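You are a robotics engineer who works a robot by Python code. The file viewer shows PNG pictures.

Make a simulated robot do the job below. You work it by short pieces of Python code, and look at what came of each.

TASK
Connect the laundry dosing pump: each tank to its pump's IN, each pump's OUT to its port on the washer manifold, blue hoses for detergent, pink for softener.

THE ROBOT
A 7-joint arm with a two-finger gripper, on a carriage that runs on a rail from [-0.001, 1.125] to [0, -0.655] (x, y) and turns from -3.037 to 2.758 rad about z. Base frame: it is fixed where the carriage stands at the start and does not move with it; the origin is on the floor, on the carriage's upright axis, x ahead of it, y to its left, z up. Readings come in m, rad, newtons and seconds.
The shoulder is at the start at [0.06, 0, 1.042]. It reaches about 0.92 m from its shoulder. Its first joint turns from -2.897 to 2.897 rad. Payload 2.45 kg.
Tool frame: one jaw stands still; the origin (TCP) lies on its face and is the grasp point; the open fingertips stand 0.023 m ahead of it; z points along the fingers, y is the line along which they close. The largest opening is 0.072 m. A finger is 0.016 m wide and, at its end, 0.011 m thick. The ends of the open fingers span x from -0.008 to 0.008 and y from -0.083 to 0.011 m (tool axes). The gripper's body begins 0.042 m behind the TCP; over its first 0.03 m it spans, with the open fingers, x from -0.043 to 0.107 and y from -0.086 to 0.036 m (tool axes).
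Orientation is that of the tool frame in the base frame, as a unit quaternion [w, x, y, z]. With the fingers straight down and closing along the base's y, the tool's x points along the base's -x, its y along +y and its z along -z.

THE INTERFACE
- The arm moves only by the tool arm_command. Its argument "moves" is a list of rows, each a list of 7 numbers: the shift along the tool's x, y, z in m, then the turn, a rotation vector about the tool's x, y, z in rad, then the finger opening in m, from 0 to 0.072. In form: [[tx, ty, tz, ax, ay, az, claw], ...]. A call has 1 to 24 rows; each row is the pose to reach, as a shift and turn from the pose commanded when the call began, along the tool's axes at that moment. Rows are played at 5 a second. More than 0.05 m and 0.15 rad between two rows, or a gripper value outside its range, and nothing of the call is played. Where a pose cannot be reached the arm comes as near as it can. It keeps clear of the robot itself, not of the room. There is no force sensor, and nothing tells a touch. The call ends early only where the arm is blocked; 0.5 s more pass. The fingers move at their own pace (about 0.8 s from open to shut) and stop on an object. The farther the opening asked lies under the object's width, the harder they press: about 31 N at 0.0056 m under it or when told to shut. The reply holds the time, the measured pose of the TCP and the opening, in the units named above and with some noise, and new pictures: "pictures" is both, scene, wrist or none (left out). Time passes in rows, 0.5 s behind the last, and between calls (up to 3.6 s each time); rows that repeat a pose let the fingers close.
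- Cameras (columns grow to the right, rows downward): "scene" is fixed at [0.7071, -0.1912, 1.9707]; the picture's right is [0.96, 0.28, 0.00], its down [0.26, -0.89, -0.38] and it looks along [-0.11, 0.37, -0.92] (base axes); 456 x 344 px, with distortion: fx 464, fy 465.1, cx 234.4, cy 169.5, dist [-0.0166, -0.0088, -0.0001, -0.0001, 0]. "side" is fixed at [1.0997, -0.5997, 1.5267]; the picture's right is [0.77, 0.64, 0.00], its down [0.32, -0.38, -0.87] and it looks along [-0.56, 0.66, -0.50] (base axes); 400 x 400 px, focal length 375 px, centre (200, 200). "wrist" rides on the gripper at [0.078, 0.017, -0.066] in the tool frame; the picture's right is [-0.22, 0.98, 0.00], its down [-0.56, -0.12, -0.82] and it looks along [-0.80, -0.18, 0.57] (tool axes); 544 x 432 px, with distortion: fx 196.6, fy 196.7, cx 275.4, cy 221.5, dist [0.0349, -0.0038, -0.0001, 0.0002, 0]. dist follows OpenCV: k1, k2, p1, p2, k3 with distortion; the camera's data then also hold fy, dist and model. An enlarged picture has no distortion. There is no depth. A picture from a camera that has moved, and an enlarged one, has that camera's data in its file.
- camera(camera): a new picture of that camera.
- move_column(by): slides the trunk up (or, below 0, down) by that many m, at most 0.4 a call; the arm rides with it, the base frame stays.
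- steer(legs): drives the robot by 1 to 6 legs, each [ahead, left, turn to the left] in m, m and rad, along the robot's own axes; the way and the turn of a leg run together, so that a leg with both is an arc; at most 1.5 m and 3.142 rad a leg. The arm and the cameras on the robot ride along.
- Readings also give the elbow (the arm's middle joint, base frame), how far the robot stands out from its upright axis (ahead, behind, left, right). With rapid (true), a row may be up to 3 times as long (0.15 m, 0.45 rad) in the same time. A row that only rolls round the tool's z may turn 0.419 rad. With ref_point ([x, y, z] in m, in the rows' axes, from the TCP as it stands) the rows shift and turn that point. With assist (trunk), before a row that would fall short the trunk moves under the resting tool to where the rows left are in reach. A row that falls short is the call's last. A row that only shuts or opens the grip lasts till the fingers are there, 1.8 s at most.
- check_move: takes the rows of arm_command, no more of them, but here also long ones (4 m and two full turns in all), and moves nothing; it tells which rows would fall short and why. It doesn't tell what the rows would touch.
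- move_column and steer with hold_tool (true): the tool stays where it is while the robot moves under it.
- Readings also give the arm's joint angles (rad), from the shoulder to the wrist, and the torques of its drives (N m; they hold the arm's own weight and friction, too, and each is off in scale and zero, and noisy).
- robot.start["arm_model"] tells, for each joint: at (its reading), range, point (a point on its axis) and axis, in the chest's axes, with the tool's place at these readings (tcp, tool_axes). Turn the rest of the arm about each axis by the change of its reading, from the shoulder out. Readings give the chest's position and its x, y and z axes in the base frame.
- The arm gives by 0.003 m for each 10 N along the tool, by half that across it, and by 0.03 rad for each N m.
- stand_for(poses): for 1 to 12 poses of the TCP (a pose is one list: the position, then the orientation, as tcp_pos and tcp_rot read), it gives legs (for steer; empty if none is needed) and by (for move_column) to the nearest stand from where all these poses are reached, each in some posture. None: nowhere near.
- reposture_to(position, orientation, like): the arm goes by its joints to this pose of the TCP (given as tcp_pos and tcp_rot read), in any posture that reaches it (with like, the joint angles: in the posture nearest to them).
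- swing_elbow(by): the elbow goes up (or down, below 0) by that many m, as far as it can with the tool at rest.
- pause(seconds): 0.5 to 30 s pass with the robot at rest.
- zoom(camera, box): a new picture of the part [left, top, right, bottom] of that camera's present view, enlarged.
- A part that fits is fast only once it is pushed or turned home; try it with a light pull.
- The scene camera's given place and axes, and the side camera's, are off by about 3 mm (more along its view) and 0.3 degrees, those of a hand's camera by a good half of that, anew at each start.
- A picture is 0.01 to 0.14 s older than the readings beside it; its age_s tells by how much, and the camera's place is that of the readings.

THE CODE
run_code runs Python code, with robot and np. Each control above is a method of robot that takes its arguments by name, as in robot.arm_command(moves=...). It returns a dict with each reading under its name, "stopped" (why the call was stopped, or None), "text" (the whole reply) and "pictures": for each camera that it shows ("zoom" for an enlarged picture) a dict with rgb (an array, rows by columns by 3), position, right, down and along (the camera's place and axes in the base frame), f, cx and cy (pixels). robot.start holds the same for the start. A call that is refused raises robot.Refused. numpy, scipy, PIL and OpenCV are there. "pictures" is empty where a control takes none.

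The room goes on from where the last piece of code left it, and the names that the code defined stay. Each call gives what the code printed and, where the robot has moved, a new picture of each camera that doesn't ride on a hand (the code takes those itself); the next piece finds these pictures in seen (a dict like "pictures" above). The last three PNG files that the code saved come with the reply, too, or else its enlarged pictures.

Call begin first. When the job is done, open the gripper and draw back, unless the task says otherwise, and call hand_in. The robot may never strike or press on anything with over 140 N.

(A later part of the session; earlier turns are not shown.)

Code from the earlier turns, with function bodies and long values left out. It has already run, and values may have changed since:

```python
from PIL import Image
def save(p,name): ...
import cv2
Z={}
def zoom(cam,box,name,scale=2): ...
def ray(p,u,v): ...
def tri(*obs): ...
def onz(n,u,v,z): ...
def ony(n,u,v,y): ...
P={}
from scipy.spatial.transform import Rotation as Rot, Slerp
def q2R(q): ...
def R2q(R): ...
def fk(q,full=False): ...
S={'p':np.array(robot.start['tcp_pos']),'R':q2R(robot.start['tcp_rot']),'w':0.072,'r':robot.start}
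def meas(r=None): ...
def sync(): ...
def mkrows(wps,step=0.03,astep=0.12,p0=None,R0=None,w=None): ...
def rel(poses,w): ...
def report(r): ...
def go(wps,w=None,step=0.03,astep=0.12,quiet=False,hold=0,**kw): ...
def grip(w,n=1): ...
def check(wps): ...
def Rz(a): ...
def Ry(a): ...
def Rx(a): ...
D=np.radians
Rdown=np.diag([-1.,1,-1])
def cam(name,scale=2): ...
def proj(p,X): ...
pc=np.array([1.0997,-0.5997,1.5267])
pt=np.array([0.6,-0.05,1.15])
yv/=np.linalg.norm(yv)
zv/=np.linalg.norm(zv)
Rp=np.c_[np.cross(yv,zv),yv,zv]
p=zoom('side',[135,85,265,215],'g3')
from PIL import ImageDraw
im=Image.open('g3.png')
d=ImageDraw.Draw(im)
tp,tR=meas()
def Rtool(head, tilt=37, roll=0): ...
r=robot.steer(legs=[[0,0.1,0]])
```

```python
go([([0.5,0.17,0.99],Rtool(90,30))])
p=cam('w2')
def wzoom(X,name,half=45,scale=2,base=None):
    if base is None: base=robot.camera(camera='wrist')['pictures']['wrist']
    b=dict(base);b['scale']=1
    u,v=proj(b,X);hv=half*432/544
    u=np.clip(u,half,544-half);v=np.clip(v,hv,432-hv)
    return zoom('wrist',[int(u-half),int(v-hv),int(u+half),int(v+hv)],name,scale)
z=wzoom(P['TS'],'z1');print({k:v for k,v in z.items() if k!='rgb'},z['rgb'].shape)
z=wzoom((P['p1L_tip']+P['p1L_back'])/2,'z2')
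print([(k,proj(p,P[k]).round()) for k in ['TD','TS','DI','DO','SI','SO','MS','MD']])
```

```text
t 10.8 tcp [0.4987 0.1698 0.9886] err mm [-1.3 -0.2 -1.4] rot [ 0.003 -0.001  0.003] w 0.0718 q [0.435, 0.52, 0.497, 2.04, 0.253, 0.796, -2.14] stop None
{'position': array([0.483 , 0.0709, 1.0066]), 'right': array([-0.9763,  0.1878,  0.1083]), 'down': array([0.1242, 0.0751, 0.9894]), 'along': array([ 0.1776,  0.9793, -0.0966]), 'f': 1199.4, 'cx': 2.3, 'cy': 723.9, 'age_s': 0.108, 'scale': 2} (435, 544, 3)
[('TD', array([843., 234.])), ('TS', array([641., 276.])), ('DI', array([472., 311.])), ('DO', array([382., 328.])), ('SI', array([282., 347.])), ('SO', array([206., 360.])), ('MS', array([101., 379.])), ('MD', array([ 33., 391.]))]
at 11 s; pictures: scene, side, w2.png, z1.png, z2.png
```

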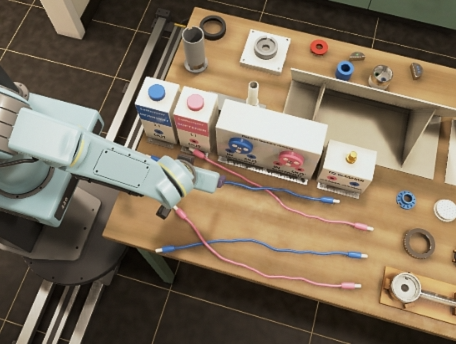

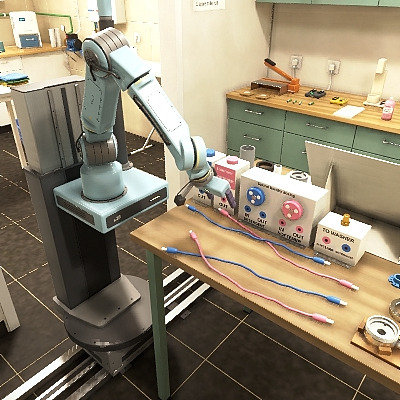

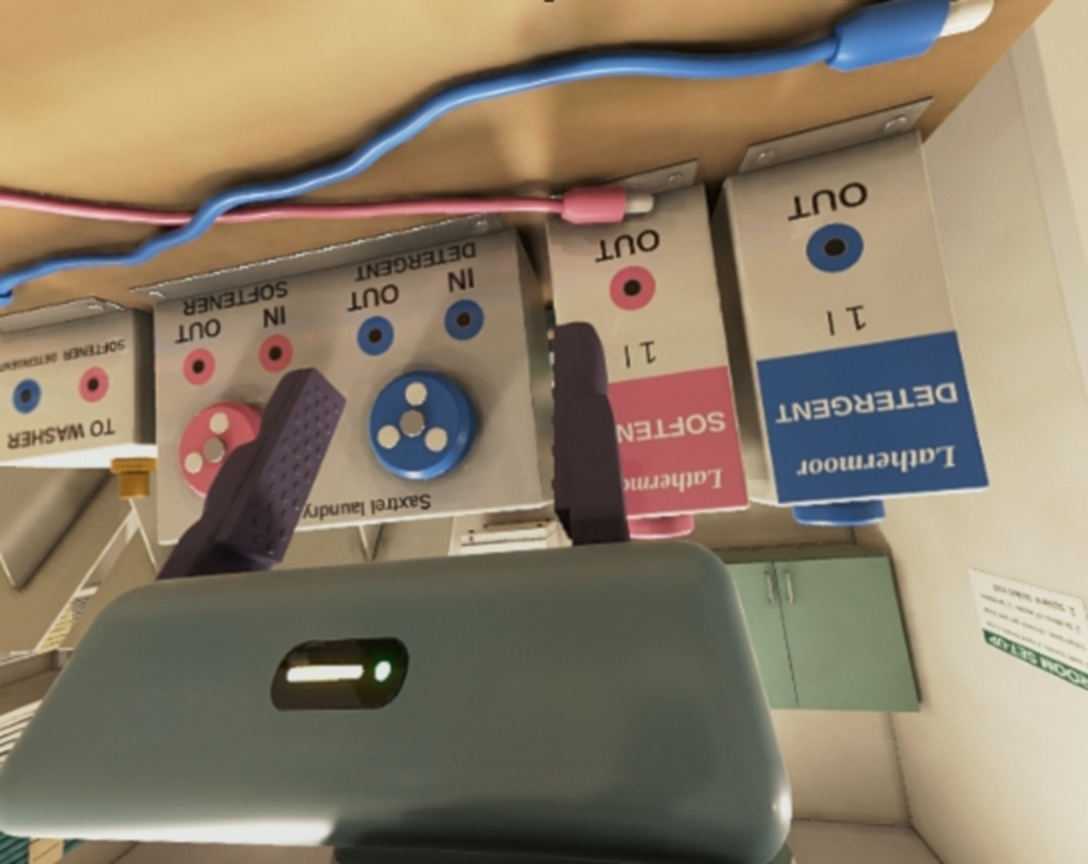

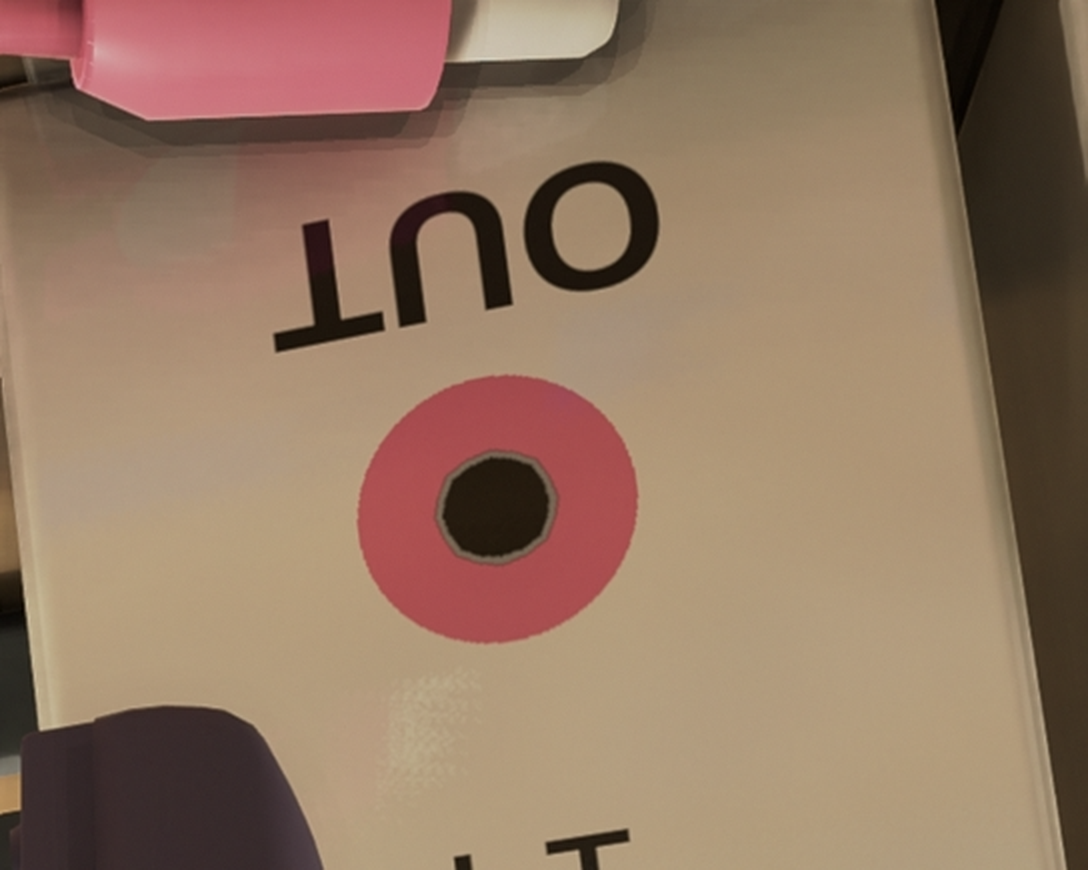

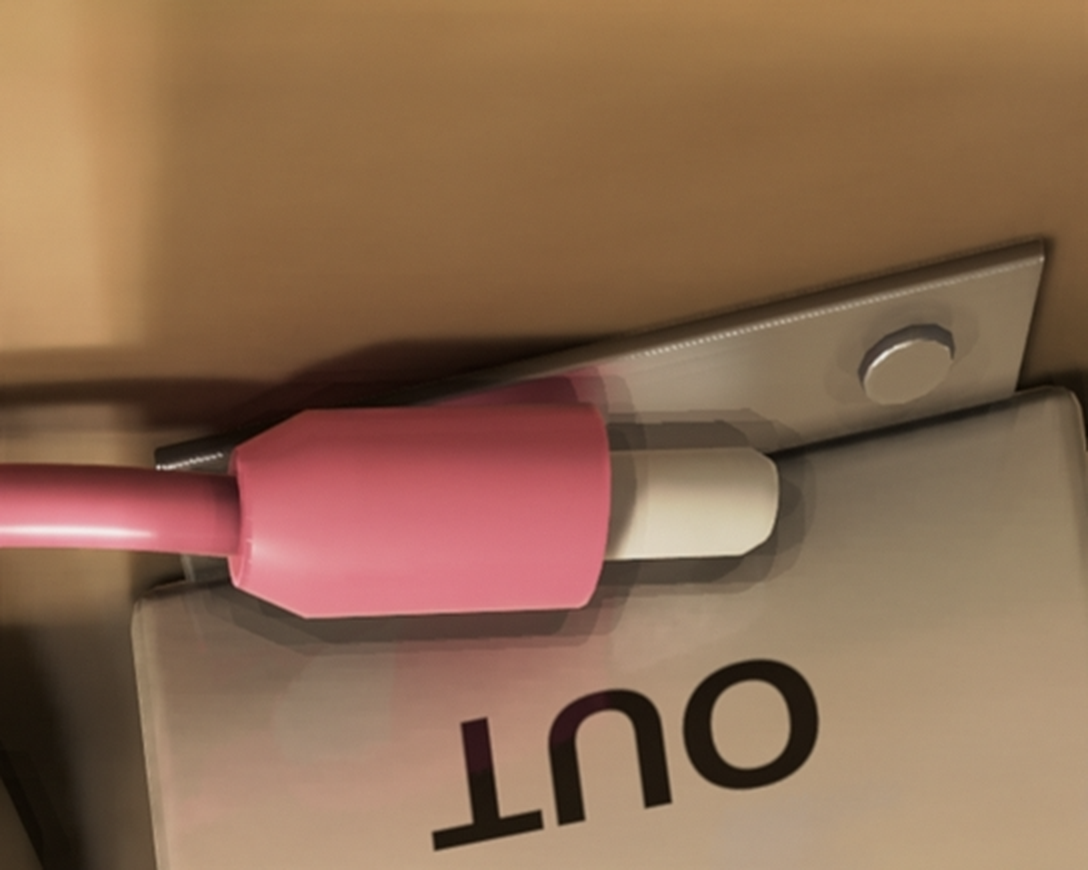

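```python
def projN(p,X):
    d=np.asarray(X)-p['position'];z=d@p['along'];x=d@p['right']/z;y=d@p['down']/z
    if p.get('dist') is not None:
        k=p['dist'];r2=x*x+y*y;f=1+k[0]*r2+k[1]*r2*r2
        x,y=x*f+2*k[2]*x*y+k[3]*(r2+2*x*x),y*f+k[2]*(r2+2*y*y)+2*k[3]*x*y
    return p['cx']+p['f']*x,p['cy']+p.get('fy',p['f'])*y
def rect(p,X,ex,ey,hw,hh,res):
    a=np.arange(-hw,hw+1e-9,res);b=np.arange(-hh,hh+1e-9,res)
    G=np.asarray(X)+a[None,:,None]*np.asarray(ex,float)+b[:,None,None]*np.asarray(ey,float)
    u,v=projN(p,G)
    return cv2.remap(p['rgb'],u.astype('f4'),v.astype('f4'),cv2.INTER_CUBIC),a,b
COL=dict(TD='b',TS='p',DI='b',DO='b',SI='p',SO='p',MS='p',MD='b')
def score(im,c):
    f=im.astype(float)+4;s=f.sum(2)
    return (f[...,2]-f[...,0])/s if c=='b' else (f[...,0]-f[...,1])/s
def ring(p,X,c,hw=0.022,dbg=False):
    res=0.0002
    im,a,b=rect(p,X,[1,0,0],[0,0,-1],hw,hw,res)
    s=cv2.GaussianBlur(score(im,c).astype('f4'),(0,0),1.5)
    yy,xx=np.mgrid[-75:76,-75:76]*res;rr=np.hypot(xx,yy)
    k=((rr>0.0065)&(rr<0.0112)).astype('f4');k/=k.sum();k2=((rr>0.013)&(rr<0.015)).astype('f4');k-=k2/k2.sum()
    m=cv2.filter2D(s,-1,k,borderType=cv2.BORDER_REPLICATE);j,i=np.unravel_index(m.argmax(),m.shape);c0=np.array([i,j],float)
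    if m.max()<0.08:return None
    for it in range(2):
        th=np.linspace(0,2*np.pi,72,endpoint=False);rs=np.arange(0.008,0.016,0.0001)/res
        U=c0[0]+np.cos(th)[:,None]*rs;V=c0[1]+np.sin(th)[:,None]*rs
        pr=cv2.remap(s,U.astype('f4'),V.astype('f4'),cv2.INTER_LINEAR,borderMode=cv2.BORDER_REPLICATE)
        pts=[]
        for t,row in zip(th,pr):
            hi,lo=row[:15].mean(),row[-15:].mean()
            if hi-lo<0.6*m.max():continue
            r=rs[0]+np.clip((row-lo)/(hi-lo),0,1).sum()*(rs[1]-rs[0])
            pts.append(c0+r*np.array([np.cos(t),np.sin(t)]))
        if len(pts)<45:return None
        pts=np.array(pts)
        for _ in range(3):
            sol=np.linalg.lstsq(np.c_[2*pts,np.ones(len(pts))],(pts**2).sum(1),rcond=None)[0];c0=sol[:2];R=np.sqrt(sol[2]+c0@c0)
            e=np.linalg.norm(pts-c0,axis=1)-R;pts=pts[np.abs(e)<max(2.5*e.std(),1)]
    Xc=np.asarray(X)+[a[0]+c0[0]*res,0,-(b[0]+c0[1]*res)]
    return Xc,R*res,e.std()*res,len(pts)
for k in COL: print(k,ring(Z['w2'],P[k],COL[k]))
print(ring(Z['z1'],P['TS'],'p'))
for i in range(5):
    r=robot.camera(camera='wrist');p=r['pictures']['wrist'];print(p['position'],p['along'],list(r.keys()) if i==0 else '')
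for i in range(5):
    r=robot.pause(seconds=0.5);print(r['tcp_pos'],r['tcp_rot'],r['joint angles'],r['joint torques'])
```

```text
TD (array([0.3717, 0.2815, 0.9082]), np.float64(0.011749391848844486), np.float64(4.212339808969524e-05), 72)
TS (array([0.4683, 0.2807, 0.9081]), np.float64(0.011962263164822412), np.float64(5.942488296402243e-05), 72)
DI (array([0.5645, 0.2802, 0.9078]), np.float64(0.011717913957819303), np.float64(6.360270344961687e-05), 67)
DO (array([0.6209, 0.2798, 0.9077]), np.float64(0.011698473075844137), np.float64(4.318668243544574e-05), 72)
SI (array([0.6888, 0.2791, 0.9078]), np.float64(0.01196661225157523), np.float64(5.0391798390055286e-05), 72)
SO (array([0.7458, 0.2796, 0.9073]), np.float64(0.011959046142825738), np.float64(5.1748266218415544e-05), 72)
MS (array([0.8279, 0.2792, 0.9072]), np.float64(0.011895089974151578), np.float64(6.917493846008105e-05), 68)
MD (array([0.8842, 0.279 , 0.9072]), np.float64(0.01141382841772423), np.float64(8.500364229406755e-05), 72)
(array([0.468 , 0.2807, 0.9085]), np.float64(0.012195737690785654), np.float64(3.071903184830855e-05), 72)
[0.483  0.0709 1.0066] [ 0.1776  0.9793 -0.0966] ['stopped', 'text', 'taken', 'pictures']
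[0.483  0.0709 1.0066] [ 0.1776  0.9793 -0.0966] 
[0.483  0.0709 1.0066] [ 0.1776  0.9793 -0.0966] 
[0.483  0.0709 1.0066] [ 0.1776  0.9793 -0.0966] 
[0.483  0.0709 1.0066] [ 0.1776  0.9793 -0.0966] 
[0.4987, 0.1698, 0.9889] [0.184, -0.683, 0.683, 0.182] [0.435, 0.52, 0.497, 2.04, 0.251, 0.798, -2.138] [1.39, -17.41, 2.99, -5.51, 0.36, 0.05, -0.04]
[0.4987, 0.1697, 0.989] [0.184, -0.683, 0.683, 0.182] [0.435, 0.52, 0.497, 2.04, 0.251, 0.798, -2.138] [1.61, -16.99, 3.13, -5.5, 0.37, 0.0, -0.06]
[0.4987, 0.1697, 0.989] [0.184, -0.683, 0.683, 0.182] [0.435, 0.52, 0.497, 2.04, 0.251, 0.798, -2.138] [1.61, -17.04, 3.07, -5.19, 0.36, -0.02, -0.05]
[0.4987, 0.1697, 0.989] [0.184, -0.683, 0.683, 0.182] [0.435, 0.52, 0.497, 2.04, 0.251, 0.798, -2.138] [1.6, -17.16, 3.13, -5.08, 0.34, -0.02, -0.11]
[0.4987, 0.1697, 0.989] [0.184, -0.683, 0.683, 0.182] [0.435, 0.52, 0.497, 2.04, 0.251, 0.798, -2.138] [1.54, -17.04, 2.97, -5.29, 0.35, 0.0, -0.07]
at 13 s; pictures: scene, side
```

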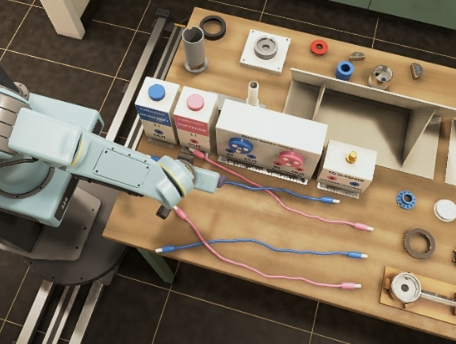

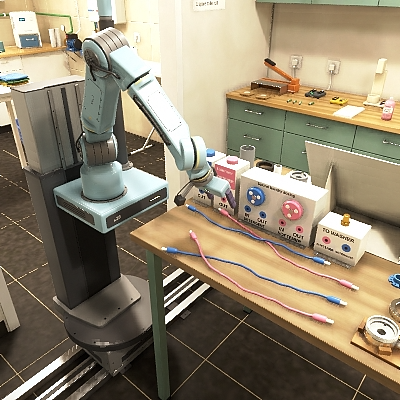

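```python
_projN=projN
def projN(p,X):
    u,v=_projN(p,X);return u-0.5,v-0.5
def proj(p,X):
    u,v=projN(p,np.asarray(X,float));s=p.get('scale',1);return np.array([(u+0.5)*s-0.5,(v+0.5)*s-0.5])
def ray(p,u,v):
    s=p.get('scale',1)
    u=(u+0.5)/s; v=(v+0.5)/s
    x=(u-p['cx'])/p['f']; y=(v-p['cy'])/p.get('fy',p['f'])
    if p.get('dist') is not None:
        K=np.array([[p['f'],0,p['cx']],[0,p.get('fy',p['f']),p['cy']],[0,0,1]])
        x,y=cv2.undistortPoints(np.array([[[u,v]]],float),K,np.array(p['dist'],float))[0,0]
    d=np.array(p['along'])+x*np.array(p['right'])+y*np.array(p['down'])
    return np.array(p['position']),d/np.linalg.norm(d)
OBS=[]
def settle():
    r=robot.pause(seconds=0.5);S['r']=r;return r
def collect(tag):
    settle();p=robot.camera(camera='wrist')['pictures']['wrist'];out={}
    for k in COL:
        X=P[k]+[0.005,0,0.004];u,v=projN(p,X)
        if not(12<u<532 and 12<v<420) or (X-p['position'])@p['along']<0.03:continue
        o=ring(p,X,COL[k])
        if o and o[3]>60 and o[2]<0.00015 and abs(o[1]-0.012)<0.001: out[k]=o[0]
    OBS.append(dict(tag=tag,p=p,pts=out,tcp=meas(),q=S['r']['joint angles']))
    print(tag,{k:(v[[0,2]]*1000).round(1).tolist() for k,v in out.items()})
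poses=[([0.5,0.17,0.99],(90,30,0)),([0.42,0.2,0.95],(90,37,0)),([0.40,0.19,0.96],(70,37,0)),([0.45,0.12,1.05],(90,5,0)),([0.55,0.2,0.94],(90,37,0)),([0.58,0.18,0.97],(110,30,-15)),
 ([0.62,0.2,0.94],(90,37,20)),([0.66,0.12,1.06],(80,5,0)),([0.70,0.2,0.94],(90,37,0)),([0.75,0.2,0.95],(90,37,20)),([0.78,0.17,0.98],(60,30,20)),([0.82,0.2,0.96],(90,37,35)),([0.86,0.2,0.96],(90,37,40))]
check([(p,Rtool(*a)) for p,a in poses])
```

```text
every row is in reach
at 13 s; pictures: scene, side
```

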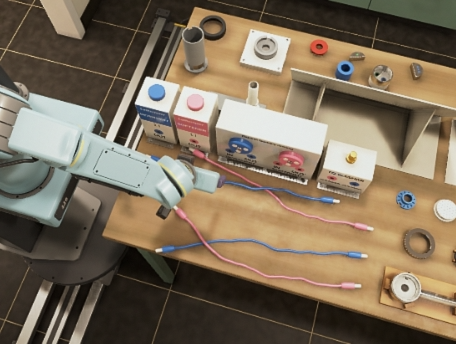

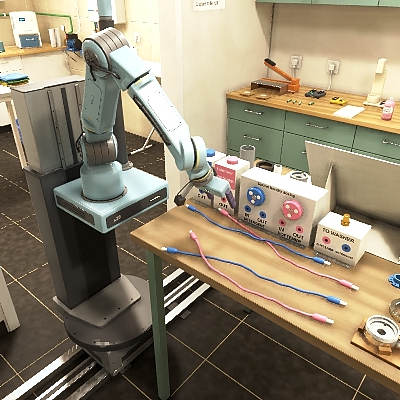

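```python
def boxpts(x0,x1,y0,y1,z0,z1,d=0.008):
    g=[np.linspace(a,b,max(2,int((b-a)/d)+1)) for a,b in((x0,x1),(y0,y1),(z0,z1))]
    return np.stack(np.meshgrid(*g),-1).reshape(-1,3)
def cylpts(r,z0,z1):
    t=np.linspace(0,2*np.pi,24,endpoint=False);return np.array([[r*np.cos(a),r*np.sin(a),z] for a in t for z in np.linspace(z0,z1,5)])
cr=np.array([-0.22,0.98,0]);cd=np.array([-0.56,-0.12,-0.82]);ca=np.array([-0.8,-0.18,0.57])
campts=np.array([0.078,0.017,-0.066])+boxpts(-0.013,0.013,-0.013,0.013,-0.024,0.0)@np.array([cr,cd,ca])
sph=np.random.RandomState(0).randn(300,3);sph=sph/np.linalg.norm(sph,axis=1)[:,None]*0.06+[0,0,-0.1816]
def gparts(w):
    return dict(ffix=boxpts(-.008,.008,0,.011,-.042,.023),fmov=boxpts(-.008,.008,-w-.011,-w,-.042,.023),body=boxpts(-.022,.022,-.078,.032,-.076,-.042),
      motor=boxpts(-.043,-.02,-.03,.03,-.085,-.046),flange=np.r_[cylpts(.036,-.115,-.08),cylpts(.042,-.15,-.115)],wrist=sph,cam=campts)
ZT=0.856
def envd(X):
    def bx(lo,hi):
        q=np.maximum(np.array(lo)-X,X-np.array(hi));return np.linalg.norm(np.maximum(q,0),axis=1)+np.minimum(q.max(1),0)
    def rotor(x):
        q=np.c_[np.hypot(X[:,0]-x,X[:,2]-0.966)-0.031,0.263-X[:,1]];return np.linalg.norm(np.maximum(q,0),axis=1)+np.minimum(q.max(1),0)
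    return dict(table=bx([0.3,-0.01,0.8],[2,0.8,ZT]),tank=bx([.328,.28,.8],[.513,.37,1.08]),pump=bx([.53,.28,.8],[.781,.38,1.017]),man=bx([.796,.28,.8],[.916,.36,.952]),rb=rotor(.593),rp=rotor(.717),brass=bx([.84,.30,.9],[.87,.335,.99]))
def clear(p,R,w,n=3):
    out=[]
    for k,v in gparts(w).items():
        for e,d in envd(np.asarray(p)+v@R.T).items():out.append((round(float(d.min())*1000,1),k,e))
    return sorted(out)[:n]
def pathclear(wps,w=None):
    w=S['w'] if w is None else w
    return min(clear(p,R,w,1)[0] for p,R in mkrows(wps,0.015,0.06))
for p,a in poses:print(p,a,clear(p,Rtool(*a),0.072,2))
print(pathclear([(p,Rtool(*a)) for p,a in poses]))
```

```text
[0.5, 0.17, 0.99] (90, 30, 0) [(74.6, 'fmov', 'rb'), (91.6, 'ffix', 'tank')]
[0.42, 0.2, 0.95] (90, 37, 0) [(59.8, 'ffix', 'tank'), (59.8, 'fmov', 'tank')]
[0.4, 0.19, 0.96] (70, 37, 0) [(67.2, 'ffix', 'tank'), (73.5, 'motor', 'tank')]
[0.45, 0.12, 1.05] (90, 5, 0) [(122.7, 'motor', 'tank'), (141.4, 'flange', 'tank')]
[0.55, 0.2, 0.94] (90, 37, 0) [(46.4, 'fmov', 'rb'), (50.8, 'ffix', 'rb')]
[0.58, 0.18, 0.97] (110, 30, -15) [(48.0, 'fmov', 'rb'), (56.7, 'fmov', 'pump')]
[0.62, 0.2, 0.94] (90, 37, 20) [(42.8, 'fmov', 'rp'), (45.9, 'ffix', 'rb')]
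[0.66, 0.12, 1.06] (80, 5, 0) [(144.8, 'ffix', 'rb'), (145.9, 'ffix', 'rp')]
[0.7, 0.2, 0.94] (90, 37, 0) [(44.4, 'ffix', 'rp'), (56.4, 'fmov', 'rp')]
[0.75, 0.2, 0.95] (90, 37, 20) [(44.3, 'ffix', 'rp'), (56.6, 'motor', 'rp')]
[0.78, 0.17, 0.98] (60, 30, 20) [(66.8, 'motor', 'rp'), (73.8, 'motor', 'pump')]
[0.82, 0.2, 0.96] (90, 37, 35) [(59.8, 'ffix', 'man'), (59.8, 'motor', 'rp')]
[0.86, 0.2, 0.96] (90, 37, 40) [(59.8, 'ffix', 'man'), (74.6, 'fmov', 'man')]
(40.0, 'fmov', 'rp')
at 13 s; pictures: none, as the robot has not moved
```

```python
for i,(p,a) in enumerate(poses):
    if not go([(p,Rtool(*a))]):break
    collect(i)
```

```text
t 13.6 tcp [0.4987 0.1697 0.989 ] err mm [-1.3 -0.3 -1. ] rot [-0.    -0.003 -0.001] w 0.0718 q [0.435, 0.52, 0.497, 2.04, 0.251, 0.798, -2.138] stop None
0 {'TD': [371.1, 909.0], 'TS': [467.6, 909.0], 'DI': [563.6, 908.8], 'DO': [620.0, 908.7], 'SI': [687.8, 908.9], 'SO': [744.7, 908.4], 'MS': [826.6, 908.4], 'MD': [882.7, 908.5]}
t 15.5 tcp [0.42   0.1992 0.9506] err mm [ 0.  -0.8  0.6] rot [-0.001  0.004 -0.002] w 0.0718 q [0.588, 0.564, 0.698, 2.335, 0.6, 0.515, -2.353] stop None
1 {'TD': [373.2, 908.6], 'TS': [469.6, 908.3], 'DO': [621.4, 907.6], 'SI': [688.7, 907.5]}
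t 16.9 tcp [0.4002 0.189  0.9596] err mm [ 0.2 -1.  -0.4] rot [-0.005 -0.004 -0.008] w 0.0718 q [0.874, 0.59, 1.028, 2.513, 1.127, 0.122, -2.389] stop None
2 {'TD': [372.3, 909.6], 'TS': [468.3, 909.5], 'DO': [619.7, 909.3]}
t 19.1 tcp [0.4491 0.1187 1.0499] err mm [-0.9 -1.3 -0.1] rot [-0.002  0.003  0.004] w 0.0718 q [0.258, 0.241, 0.305, 2.11, -0.227, 0.932, -1.796] stop None
3 {'TD': [371.2, 909.3], 'DI': [564.2, 909.6], 'DO': [620.8, 909.5], 'MS': [828.5, 909.5]}
t 21.4 tcp [0.5482 0.2013 0.9383] err mm [-1.8  1.3 -1.7] rot [-0.004  0.003  0.001] w 0.0718 q [0.438, 0.754, 0.592, 1.899, 0.253, 0.719, -2.107] stop None
4 {'TS': [466.3, 909.6], 'DO': [618.9, 909.3], 'SO': [743.8, 908.8], 'MS': [825.7, 908.7]}
t 23.2 tcp [0.5804 0.1789 0.9696] err mm [ 0.4 -1.1 -0.4] rot [-0.002 -0.005 -0.003] w 0.0718 q [0.262, 0.838, 0.459, 1.475, -0.311, 1.485, -2.217] stop None
5 {'TD': [369.4, 909.7], 'TS': [466.8, 909.6], 'DI': [563.7, 909.5], 'DO': [620.5, 909.5], 'SO': [745.9, 909.2]}
t 25.3 tcp [0.6194 0.1984 0.939 ] err mm [-0.6 -1.6 -1. ] rot [-0.004  0.    -0.002] w 0.0718 q [0.515, 0.853, 0.73, 1.824, 0.316, 0.401, -2.227] stop None
6 {'TS': [466.1, 909.6], 'DI': [562.9, 909.4], 'SI': [687.8, 909.2], 'SO': [744.6, 908.9], 'MS': [826.6, 908.7], 'MD': [882.7, 908.7]}
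t 27.4 tcp [0.6597 0.1193 1.0609] err mm [-0.3 -0.7  0.9] rot [-0.004 -0.005 -0.006] w 0.0718 q [0.038, 0.675, 0.079, 1.302, -0.347, 1.353, -1.766] stop None
7 {'TS': [467.7, 910.2], 'DI': [563.3, 910.2], 'DO': [619.4, 910.2], 'SO': [743.7, 909.9], 'MS': [825.5, 909.9], 'MD': [881.9, 909.8]}
t 29.3 tcp [0.6994 0.2021 0.9406] err mm [-0.6  2.1  0.6] rot [-0.004 -0.     0.   ] w 0.0718 q [0.23, 0.998, 0.428, 1.236, 0.035, 1.14, -2.07] stop None
8 {'DI': [562.2, 909.2], 'DO': [618.9, 909.1], 'SO': [743.9, 908.8], 'MD': [882.3, 908.6]}
t 30.7 tcp [0.7511 0.2001 0.9502] err mm [1.1 0.1 0.2] rot [-0.003 -0.     0.004] w 0.0718 q [0.267, 1.016, 0.504, 1.225, 0.155, 0.82, -2.208] stop None
9 {'DO': [618.6, 909.9], 'SI': [687.4, 909.7], 'MS': [826.0, 909.0], 'MD': [882.2, 908.6]}
t 32.7 tcp [0.7798 0.1694 0.9805] err mm [-0.2 -0.6  0.5] rot [-0.001 -0.002  0.004] w 0.0718 q [0.047, 0.876, 0.136, 1.278, 0.265, 0.546, -1.588] stop None
10 {'SO': [743.3, 910.1], 'MS': [825.0, 910.1]}
t 34.8 tcp [0.8202 0.1992 0.9608] err mm [ 0.2 -0.8  0.8] rot [ 0.002  0.    -0.001] w 0.0718 q [0.265, 1.141, 0.609, 1.004, 0.12, 0.698, -2.295] stop None
11 {'SI': [686.3, 907.8], 'SO': [742.7, 907.4], 'MS': [825.8, 907.4], 'MD': [882.6, 907.3]}
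t 36.1 tcp [0.8601 0.1984 0.9602] err mm [ 0.1 -1.6  0.2] rot [ 0.002 -0.001  0.001] w 0.0718 q [0.208, 1.253, 0.613, 0.754, 0.077, 0.773, -2.349] stop None
12 {'SI': [687.4, 908.4], 'SO': [743.2, 908.1], 'MS': [825.8, 908.1], 'MD': [882.0, 908.2]}
at 37 s; pictures: scene, side
```

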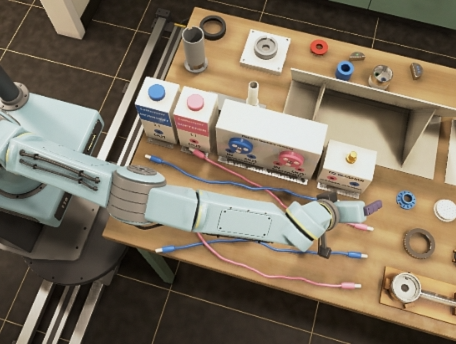

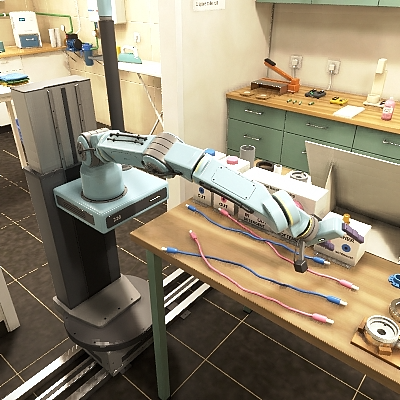

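```python
from scipy.optimize import least_squares
def Cm(p):return np.c_[p['right'],p['down'],p['along']]
keys=list(COL)
def corr(p,h):
    q=dict(p);C=Cm(p);q['position']=p['position']+C@h[:3];C2=C@Rot.from_rotvec(h[3:6]).as_matrix();q['right'],q['down'],q['along']=C2.T;return q
def resid(x,ret=False):
    h=x[:6];out=[];info=[]
    for o in OBS:
        p=o['p'];q=corr(p,h)
        for k,Xo in o['pts'].items():
            i=keys.index(k);X=np.array([x[10+i],x[6]+x[7]*(x[10+i]-0.6),x[8]+x[9]*(x[10+i]-0.6)])
            d=Cm(p).T@(Xo-p['position']);d/=np.linalg.norm(d);dw=Cm(q)@d
            v=X-q['position'];e=v-dw*(v@dw);out+=list(e/0.001);info.append((o['tag'],k,e*1000))
    out+=list(h[:3]/0.002)+list(h[3:]/0.0035)
    return info if ret else np.array(out)
x0=np.r_[np.zeros(6),0.28,0,0.909,0,[P[k][0]+0.005 for k in keys]]
s=least_squares(resid,x0);x=s.x;print(x[:10],x[10:],np.diff(x[10:]));print('rms',np.sqrt((s.fun**2).mean()))
print('sd',np.sqrt(np.diag(np.linalg.inv(s.jac.T@s.jac)))[:10]*0.5)
inf=resid(x,True)
for t in range(13):print(t,np.mean([e for a,b,e in inf if a==t],0).round(2))
```

```text
[-0.0015 -0.0001  0.0019  0.0009  0.0007 -0.0026  0.2801  0.0008  0.9091 -0.0011] [0.3743 0.4696 0.565  0.621  0.6891 0.7453 0.8277 0.8838] [0.0953 0.0954 0.056  0.0681 0.0562 0.0823 0.0562]
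rms 0.35768512306155853
sd [0.0004 0.0005 0.0003 0.0012 0.0008 0.0007 0.0003 0.0013 0.0004 0.0008]
0 [ 0.13 -0.02  0.12]
1 [-0.48  0.22  0.87]
2 [ 0.09 -0.15 -0.23]
3 [-0.12  0.08 -0.39]
4 [ 0.6  -0.33 -0.07]
5 [-0.05  0.05 -0.19]
6 [-0.08  0.01 -0.51]
7 [-0.08  0.03  0.1 ]
8 [0.   0.   0.33]
9 [-0.07 -0.12 -0.56]
10 [-0.35 -0.19 -0.61]
11 [0.2  0.34 0.79]
12 [ 0.   -0.05  0.11]
at 37 s; pictures: none, as the robot has not moved
```

```python
H={'wrist':x[:6].copy()}
PORT={k:np.array([x[10+i],x[6]+x[7]*(x[10+i]-0.6),x[8]+x[9]*(x[10+i]-0.6)]) for i,k in enumerate(keys)}
FO={'scene':[],'side':[]}
for c,names in dict(scene={'s1':['TD','TS','DI','DO'],'s2':['SI','SO','MS','MD']},side={'d1':['TD','TS','DI','DO'],'d2':['SI','SO','MS','MD']}).items():
    for n,ks in names.items():
        for k in ks:
            o=ring(Z[n],P[k],COL[k],hw=0.018)
            print(c,k,o)
            if o and o[3]>55:FO[c].append((Z[n],o[0],PORT[k]))
def fitfixed(c):
    def f(h):
        out=[]
        for p,Xo,X in FO[c]:
            q=corr(p,h);d=Cm(p).T@(Xo-p['position']);d/=np.linalg.norm(d);dw=Cm(q)@d;v=X-q['position'];out+=list((v-dw*(v@dw))/0.0005)
        return np.r_[out,h[:3]/[0.003,0.003,0.006],h[3:]/0.005]
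    s=least_squares(f,np.zeros(6));H[c]=s.x;print(c,s.x,np.abs(s.fun[:-6]).max()*0.5)
fitfixed('scene');fitfixed('side')
ZC={n:corr(p,H['scene' if n[0]=='s' else 'side']) for n,p in Z.items() if n[0] in 'sd'}
PL={}
for k,o in dict(b1L_tip=[('s1',143,458),('d1',44,362)],b1L_back=[('s1',262,497),('d1',128,401)],
  p1L_tip=[('s1',449,404),('d1',308,390)],p1L_back=[('s1',556,466),('d1',382,442)],
  b1R_tip=[('s2',681,467),('d2',521,551)],b1R_back=[('s2',574,457),('d2',386,508)],
  p1R_tip=[('s2',874,626),('d2',747,751)],p1R_back=[('s2',766,601),('d2',600,692)],
  p2L_tip=[('s3',128,178),('d3',153,250)],p2L_back=[('s3',174,225),('d3',173,281)],
  b2L_tip=[('s3',59,349),('d3',44,318)],b2L_back=[('s3',133,339),('d3',104,328)],
  b2R_tip=[('s3',864,370),('d3',750,530)],b2R_back=[('s3',790,362),('d3',676,505)],
  p2R_tip=[('s3',840,483),('d3',698,599)],p2R_back=[('s3',763,481),('d3',620,574)],
  plateL=[('s1',152,360),('d1',87,329)],plateR=[('s2',789,453),('d2',679,593)]).items():
    PL[k],e=tri(*[(ZC[n],u,v) for n,u,v in o]);print(k,PL[k],e)
def overlay(p,pts,name,scale=2):
    p=dict(p);p['scale']=scale
    im=Image.fromarray(p['rgb']);im=im.resize((im.width*scale,im.height*scale),Image.LANCZOS);d=ImageDraw.Draw(im)
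    for X in pts:
        if (X-p['position'])@p['along']<0.01:continue
        u,v=proj(p,X);d.line([u-6,v,u+6,v],fill='lime');d.line([u,v-6,u,v+6],fill='lime')
    im.save(name)
overlay(corr(Z['w1'],H['wrist']),list(PL.values())+list(PORT.values()),'o1.png')
overlay(corr(Z['z2'],H['wrist']),list(PL.values()),'o2.png')
overlay(corr(OBS[3]['p'],H['wrist']),list(PL.values()),'o3.png')
```

```text
scene TD (array([0.3675, 0.2815, 0.9027]), np.float64(0.011711780599956624), np.float64(6.203210801503457e-05), 72)
scene TS (array([0.4636, 0.2807, 0.9036]), np.float64(0.012005901990178326), np.float64(7.241872525916316e-05), 71)
scene DI (array([0.5595, 0.2802, 0.9038]), np.float64(0.011701627218116985), np.float64(9.565848089586332e-05), 56)
scene DO (array([0.6157, 0.2798, 0.9043]), np.float64(0.011666026232902717), np.float64(0.00017485043006599648), 67)
scene SI (array([0.6841, 0.2791, 0.9051]), np.float64(0.011975488974993858), np.float64(0.00012735514354154226), 58)
scene SO (array([0.7403, 0.2796, 0.9035]), np.float64(0.011978600132157987), np.float64(0.00015667672241975443), 59)
scene MS (array([0.8225, 0.2792, 0.9041]), np.float64(0.012005722147288435), np.float64(8.181447214767191e-05), 67)
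scene MD (array([0.8787, 0.279 , 0.9041]), np.float64(0.011653733711979808), np.float64(0.00010312975779047446), 72)
side TD (array([0.3672, 0.2815, 0.9021]), np.float64(0.011991826129509803), np.float64(7.352930029432853e-05), 72)
side TS (array([0.4634, 0.2807, 0.9028]), np.float64(0.012095306468654357), np.float64(7.543591407820856e-05), 72)
side DI (array([0.5594, 0.2802, 0.9032]), np.float64(0.012018910655139017), np.float64(7.241673920559649e-05), 67)
side DO (array([0.6158, 0.2798, 0.9035]), np.float64(0.011989066855203335), np.float64(7.523473523415999e-05), 71)
side SI (array([0.6844, 0.2791, 0.9041]), np.float64(0.012112174898535697), np.float64(6.534013355433236e-05), 72)
side SO (array([0.7403, 0.2796, 0.9038]), np.float64(0.012069259047114833), np.float64(5.689565459211714e-05), 72)
side MS (array([0.8226, 0.2792, 0.9044]), np.float64(0.012121581954058006), np.float64(4.8691391501397035e-05), 72)
side MD (array([0.8789, 0.279 , 0.9045]), np.float64(0.0119999588708946), np.float64(4.8163075066789535e-05), 71)
scene [ 0.0009 -0.0003 -0.0026  0.0004  0.0039 -0.0035] 0.14647077058402638
side [ 0.0009 -0.0006 -0.0055  0.0022  0.0027 -0.0003] 0.1399725470488944
b1L_tip [0.3506 0.2221 0.8668] [0.0001, 0.0001]
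b1L_back [0.3994 0.2198 0.8673] [0.0005, 0.0005]
p1L_tip [0.4541 0.2748 0.8686] [0.0004, 0.0004]
p1L_back [0.501  0.2627 0.8674] [0.0003, 0.0003]
b1R_tip [0.8631 0.2423 0.8673] [0.0005, 0.0005]
b1R_back [0.8172 0.2339 0.8673] [0.0, 0.0]
p1R_tip [0.9573 0.1947 0.8672] [0.0004, 0.0004]
p1R_back [0.9108 0.1932 0.8656] [0.0004, 0.0004]
p2L_tip [0.4673 0.1139 0.8694] [0.0003, 0.0003]
p2L_back [0.5067 0.0923 0.8687] [0.0, 0.0]
b2L_tip [ 0.4622 -0.0056  0.8678] [0.0004, 0.0004]
b2L_back [0.5056 0.0138 0.8684] [0.0001, 0.0001]
b2R_tip [0.9552 0.1243 0.8679] [0.0004, 0.0004]
b2R_back [0.9099 0.1169 0.8661] [0.0001, 0.0001]
p2R_tip [0.9529 0.0505 0.8676] [0.0008, 0.0008]
p2R_back [0.9079 0.0391 0.8666] [0.0001, 0.0001]
plateL [0.3374 0.2648 0.8594] [0.0003, 0.0003]
plateR [0.9098 0.266  0.8588] [0.0001, 0.0001]
at 37 s; pictures: o1.png, o2.png, o3.png
```

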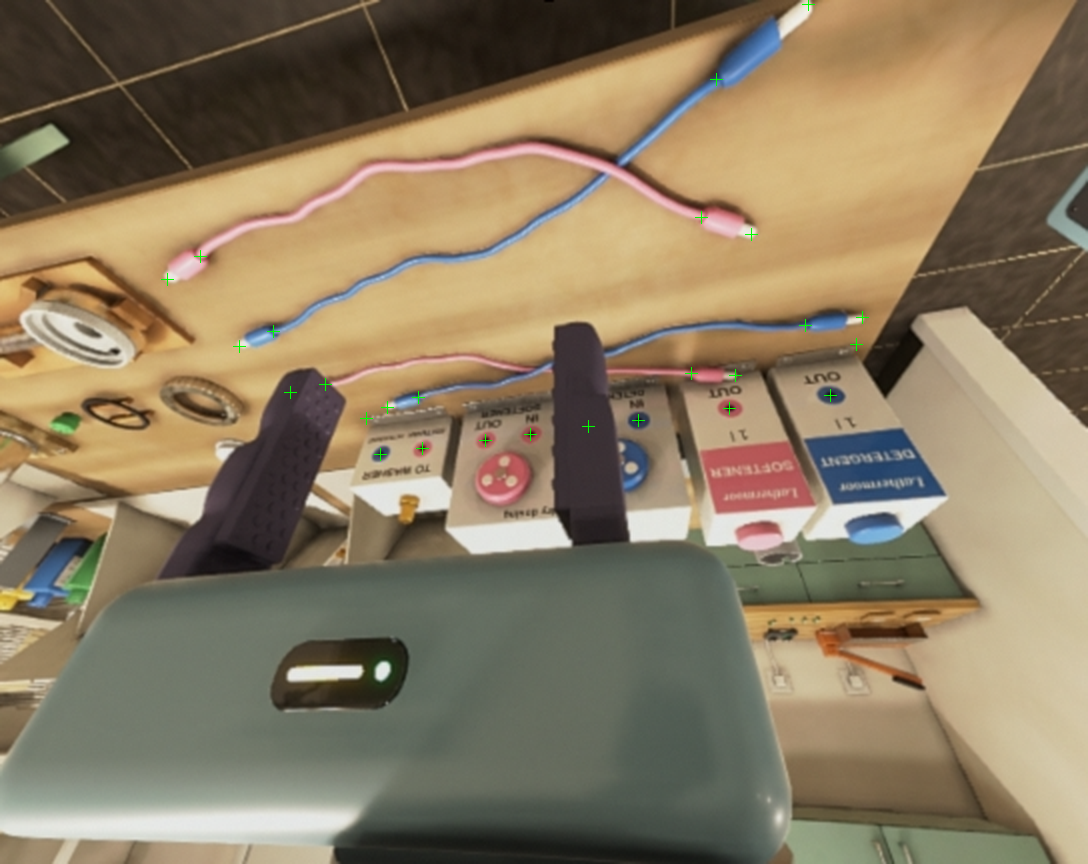

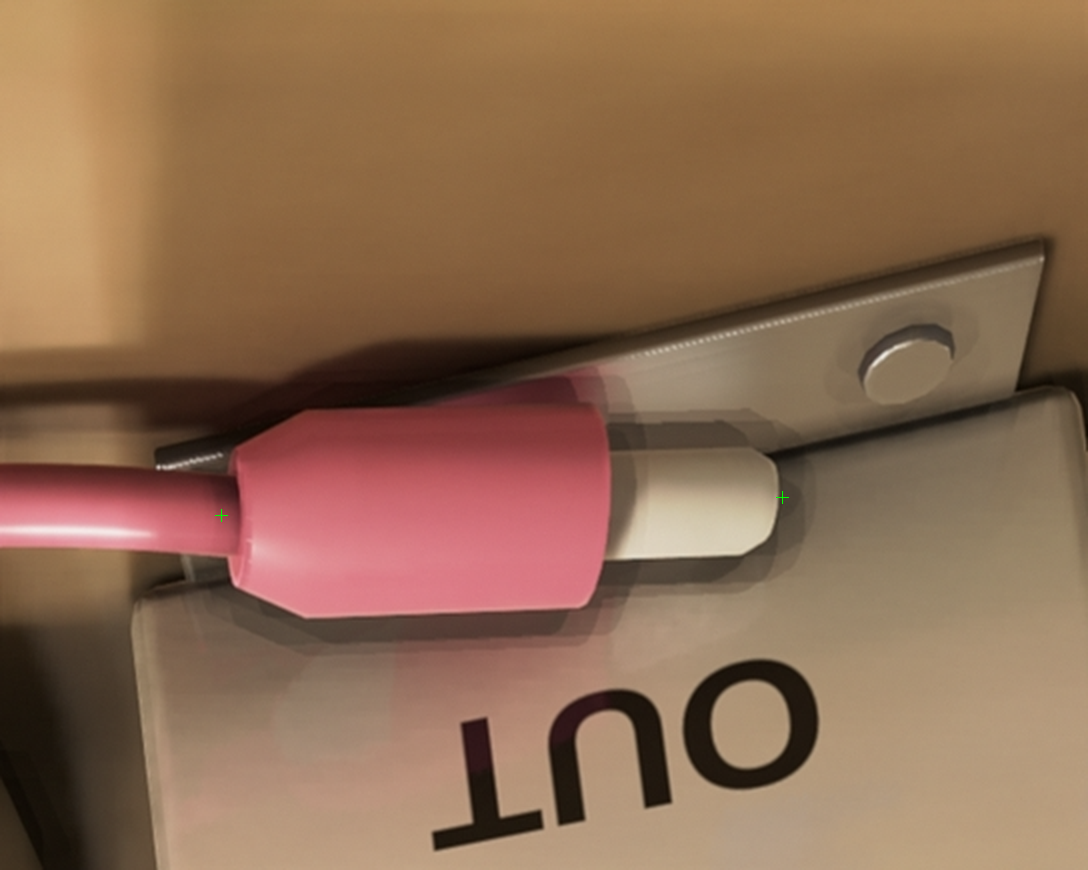

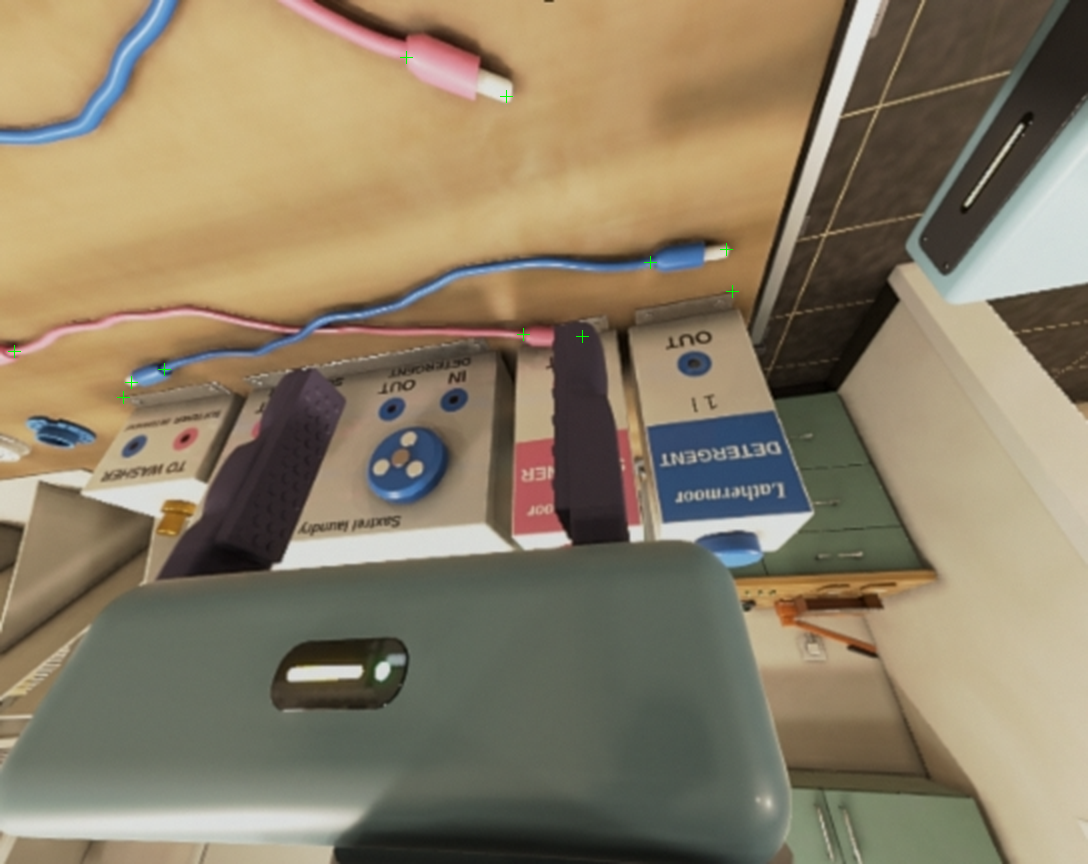

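```python
pz=corr(Z['z2'],H['wrist']);A=PL['p1L_tip'];ax=PL['p1L_back']-A;ax/=np.linalg.norm(ax)
def sr(p,u,v,A,ax):
    o,d=ray(p,u,v);n=np.cross(ax,d);n/=np.linalg.norm(n)
    t=np.linalg.lstsq(np.c_[ax,-d],o-A,rcond=None)[0];return round(t[0]*1000,1),round((o-A)@n*1000,1)
for u,v in [(770,460),(770,535),(750,447),(740,554),(640,450),(640,558),(598,405),(583,606),(303,410),(305,617),(237,447),(237,586),(100,466),(100,548)]:print((u,v),sr(pz,u,v,A,ax))
def czoom(cam_,box,name,scale=2):
    p=zoom(cam_,box,name,scale);q=corr(p,H[cam_]);Z[name]=q;return q
settle()
p=czoom('wrist',[130,140,330,300],'f1');tp,tR=meas()
w=S['r']['width']
overlay(p,[tp+tR@[a,b,c] for a in(-.008,.008) for b in (0,.011,-w,-w-.011) for c in (0.023,0)],'f1.png')
```

```text
(770, 460) (np.float64(1.4), np.float64(-2.8))
(770, 535) (np.float64(0.8), np.float64(2.7))
(750, 447) (np.float64(3.3), np.float64(-3.8))
(740, 554) (np.float64(3.3), np.float64(4.1))
(640, 450) (np.float64(12.8), np.float64(-3.8))
(640, 558) (np.float64(12.2), np.float64(4.1))
(598, 405) (np.float64(16.6), np.float64(-7.1))
(583, 606) (np.float64(17.0), np.float64(7.6))
(303, 410) (np.float64(41.6), np.float64(-7.3))
(305, 617) (np.float64(41.3), np.float64(7.7))
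(237, 447) (np.float64(47.1), np.float64(-4.8))
(237, 586) (np.float64(47.2), np.float64(5.2))
(100, 466) (np.float64(58.6), np.float64(-3.8))
(100, 548) (np.float64(58.8), np.float64(2.1))
at 37 s; pictures: scene, side, f1.png
```

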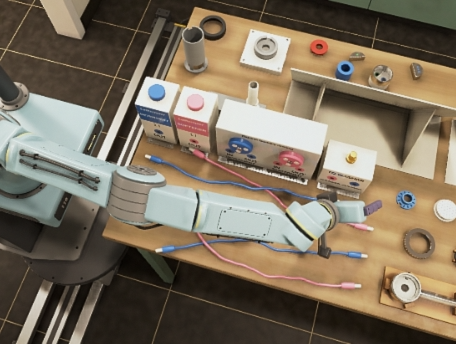

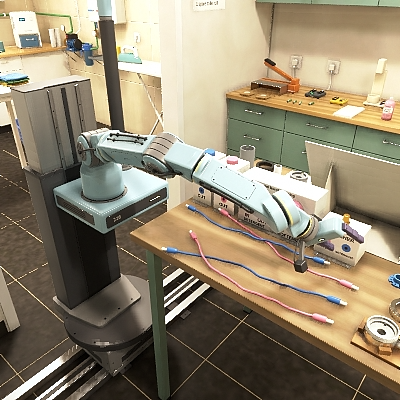

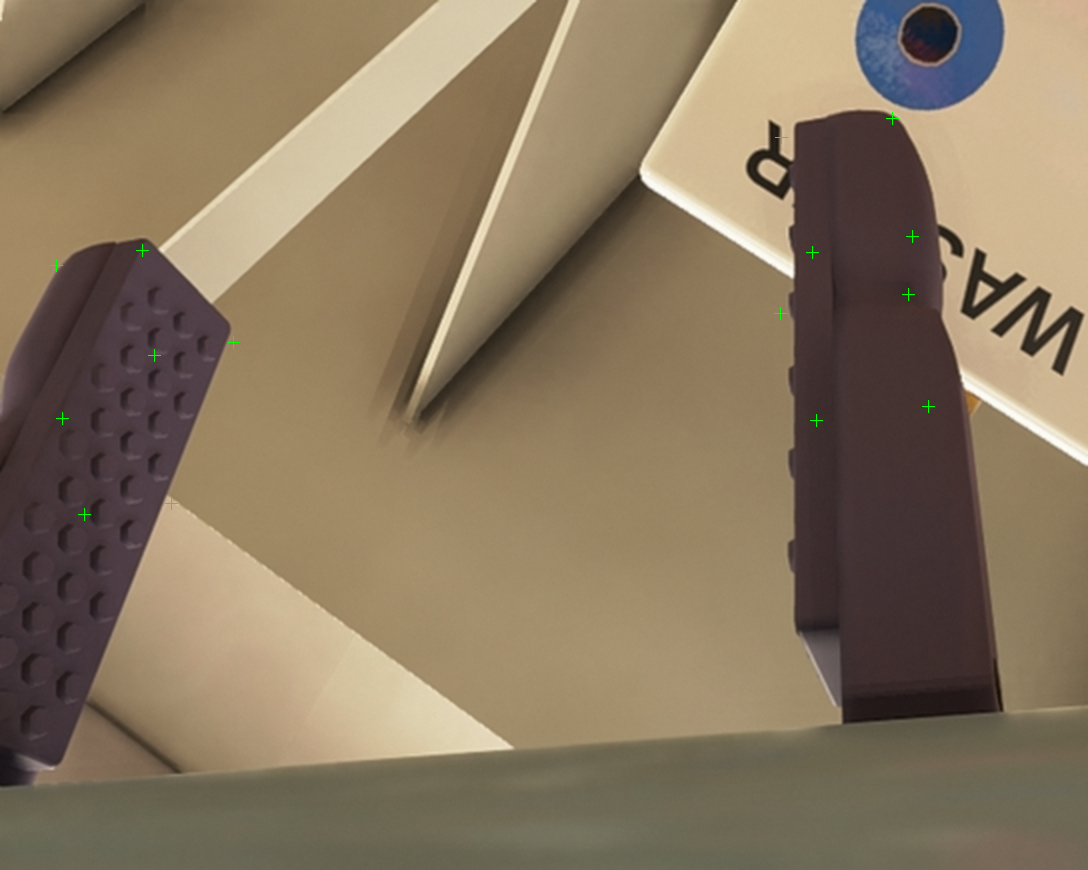

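```python
ZT=0.8595;ZA=0.867
sph=(sph-[0,0,-0.1816])*0.055/0.06+[0,0,-0.1816]
def servo(p,R,tol=0.0004,n=4,quiet=False,w=None):
    p=np.array(p,float)
    for i in range(n):
        mp,mR=meas();e=p-mp;er=Rot.from_matrix(R@mR.T).as_rotvec()
        if np.linalg.norm(e)<tol and np.linalg.norm(er)<0.005:break
        if np.linalg.norm(e)>0.008:print('servo: too far',e);return False
        if not go([(S['p']+e*0.8,Rot.from_rotvec(er*0.7).as_matrix()@S['R'])],quiet=True,hold=1):return False
    mp,mR=meas()
    if not quiet:print('servo err mm',(mp-p)*1000,'rot',Rot.from_matrix(mR@R.T).as_rotvec().round(3),'cmd-off',((S['p']-mp)*1000).round(1),'q',S['r']['joint angles'])
    return True
def tcpfor(G,R,g):return np.array(G,float)-R@np.array(g,float)
def plug(tip,back,s=0.029):
    d=np.array(tip)-back;d[2]=0;d/=np.linalg.norm(d);mid=(np.array(tip)+back)/2;G=mid+d*(0.023-s);G[2]=ZA
    return G,np.degrees(np.arctan2(d[1],d[0]))
for n in ['b1L','b1R','p1L','p1R','p2L','p2R','b2L','b2R']:print(n,*plug(PL[n+'_tip'],PL[n+'_back']))
go([([0.7,0.12,1.0],Rtool(90,30,0)),([0.52,0.1,0.98],Rtool(100,30,0))],w=0.03)
for G,h in [([0.49,0.10,ZA],151),([0.41,0.05,ZA],180),([0.49,0.005,ZA],204),([0.38,0.16,ZA],177)]:
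    R=Rtool(h,39);print(G,h);check([(tcpfor(G,R,[0,-0.0095,0.021])+[0,0,0.05],R),(tcpfor(G,R,[0,-0.0095,0.021]),R)])
```

```text
b1L [0.381  0.2207 0.867 ] 177.2777417194552
b1R [0.8343 0.237  0.867 ] 10.363822812589046
p1L [0.4833 0.2672 0.867 ] 165.51017498210737
p1R [0.928  0.1938 0.867 ] 1.8493086944397417
p2L [0.4923 0.1002 0.867 ] 151.22046486524172
p2R [0.9246 0.0433 0.867 ] 14.2599367591492
b2L [0.4894 0.0066 0.867 ] -155.87301252487606
b2R [0.9267 0.1196 0.867 ] 9.276654032930605
t 40.9 tcp [0.5194 0.0974 0.9798] err mm [-0.6 -2.6 -0.2] rot [-0.004 -0.005 -0.006] w 0.0304 q [0.525, 0.607, 0.457, 1.892, 0.044, 1.019, -2.363] stop None
[0.49, 0.1, 0.867] 151
every row is in reach
[0.41, 0.05, 0.867] 180
every row is in reach
[0.49, 0.005, 0.867] 204
would fall short: row 1, 2 (row 1: joint 7 at its end (1 is at the shoulder); short by 0.037 m and 0.628 rad; another posture of the arm reaches the last pose; with assist the robot looks for a place from which the rows are in reach)
[0.38, 0.16, 0.867] 177
every row is in reach
at 41 s; pictures: scene, side
```

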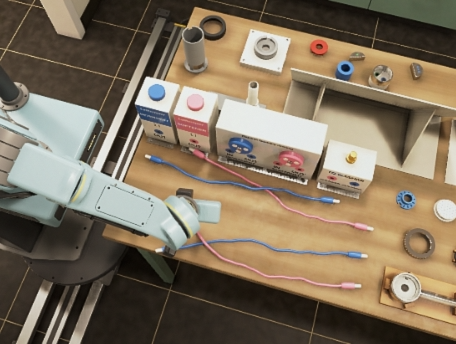

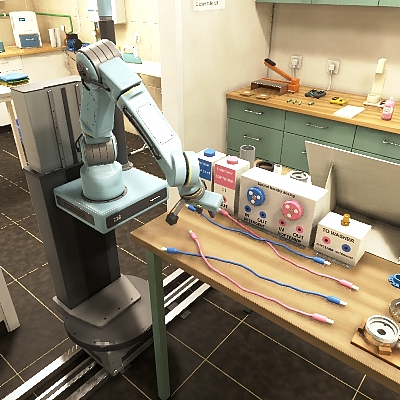

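```python
def gz(t):return 0.023-(0.006-0.008*np.sin(D(t)))/np.cos(D(t))
def plugpts(G,h,s=0.029):
    d=np.array([np.cos(D(h)),np.sin(D(h)),0]);return G+d*s,-d
PROF=[(0,0.0027),(0.0025,0.004),(0.016,0.004),(0.016,0.0075),(0.040,0.0075),(0.046,0.005)]
def drawplug(p,tip,ax,name,scale=2,extra=()):
    p=dict(p);p['scale']=scale
    im=Image.fromarray(p['rgb']);im=im.resize((im.width*scale,im.height*scale),Image.LANCZOS);d=ImageDraw.Draw(im)
    e1=np.cross(ax,[0.01,0.02,1]);e1/=np.linalg.norm(e1);e2=np.cross(ax,e1);t=np.linspace(0,2*np.pi,40)
    for s,r in PROF:
        for a in t:
            u,v=proj(p,tip+ax*s+r*(np.cos(a)*e1+np.sin(a)*e2));d.ellipse([u-1,v-1,u+1,v+1],fill='lime')
    for X in extra:
        u,v=proj(p,X);d.line([u-8,v,u+8,v],fill='yellow');d.line([u,v-8,u,v+8],fill='yellow')
    im.save(name)
def wz(X,name,half=45):
    b=corr(robot.camera(camera='wrist')['pictures']['wrist'],H['wrist'])
    u,v=projN(b,np.array(X,float));hv=half*432/544
    u=np.clip(u,half,544-half);v=np.clip(v,hv,432-hv)
    return czoom('wrist',[int(u-half),int(v-hv),int(u+half),int(v+hv)],name)
def fz(c,X,name,half=None):
    b=corr(robot.start['pictures'][c],H[c]);u,v=projN(b,np.array(X,float));Hh,W=b['rgb'].shape[:2]
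    half=half or W/12;hv=half*Hh/W
    u=np.clip(u,half,W-half);v=np.clip(v,hv,Hh-hv)
    return czoom(c,[int(u-half),int(v-hv),int(u+half),int(v+hv)],name)
G,h=plug(PL['p2L_tip'],PL['p2L_back']);t=30;R=Rtool(h,t);T=tcpfor(G,R,[0,-0.0100,gz(t)])
print(clear(T,R,0.03))
go([(T+[0,0,0.06],R),(T+[0,0,0.025],R)]);servo(T+[0,0,0.025],R)
p=wz(G,'a',60);drawplug(p,*plugpts(G,h),'a.png')
p=fz('side',G,'b',50)
```

```text
[(1.5, 'ffix', 'table'), (1.5, 'fmov', 'table'), (29.3, 'cam', 'table')]
t 43.4 tcp [0.4977 0.085  0.9093] err mm [ 1.1777 -1.4841 -0.6186] rot [-0.001 -0.001  0.   ] w 0.0304 q [0.564, 0.866, 0.67, 1.789, -0.63, 1.309, -2.798] stop None
servo err mm [-0.1223 -0.0841  0.5814] rot [ 0.001 -0.002  0.008] cmd-off [0.1 2.  0.5] q [0.564, 0.862, 0.672, 1.792, -0.632, 1.311, -2.801]
at 46 s; pictures: scene, side, a.png, b.png
```

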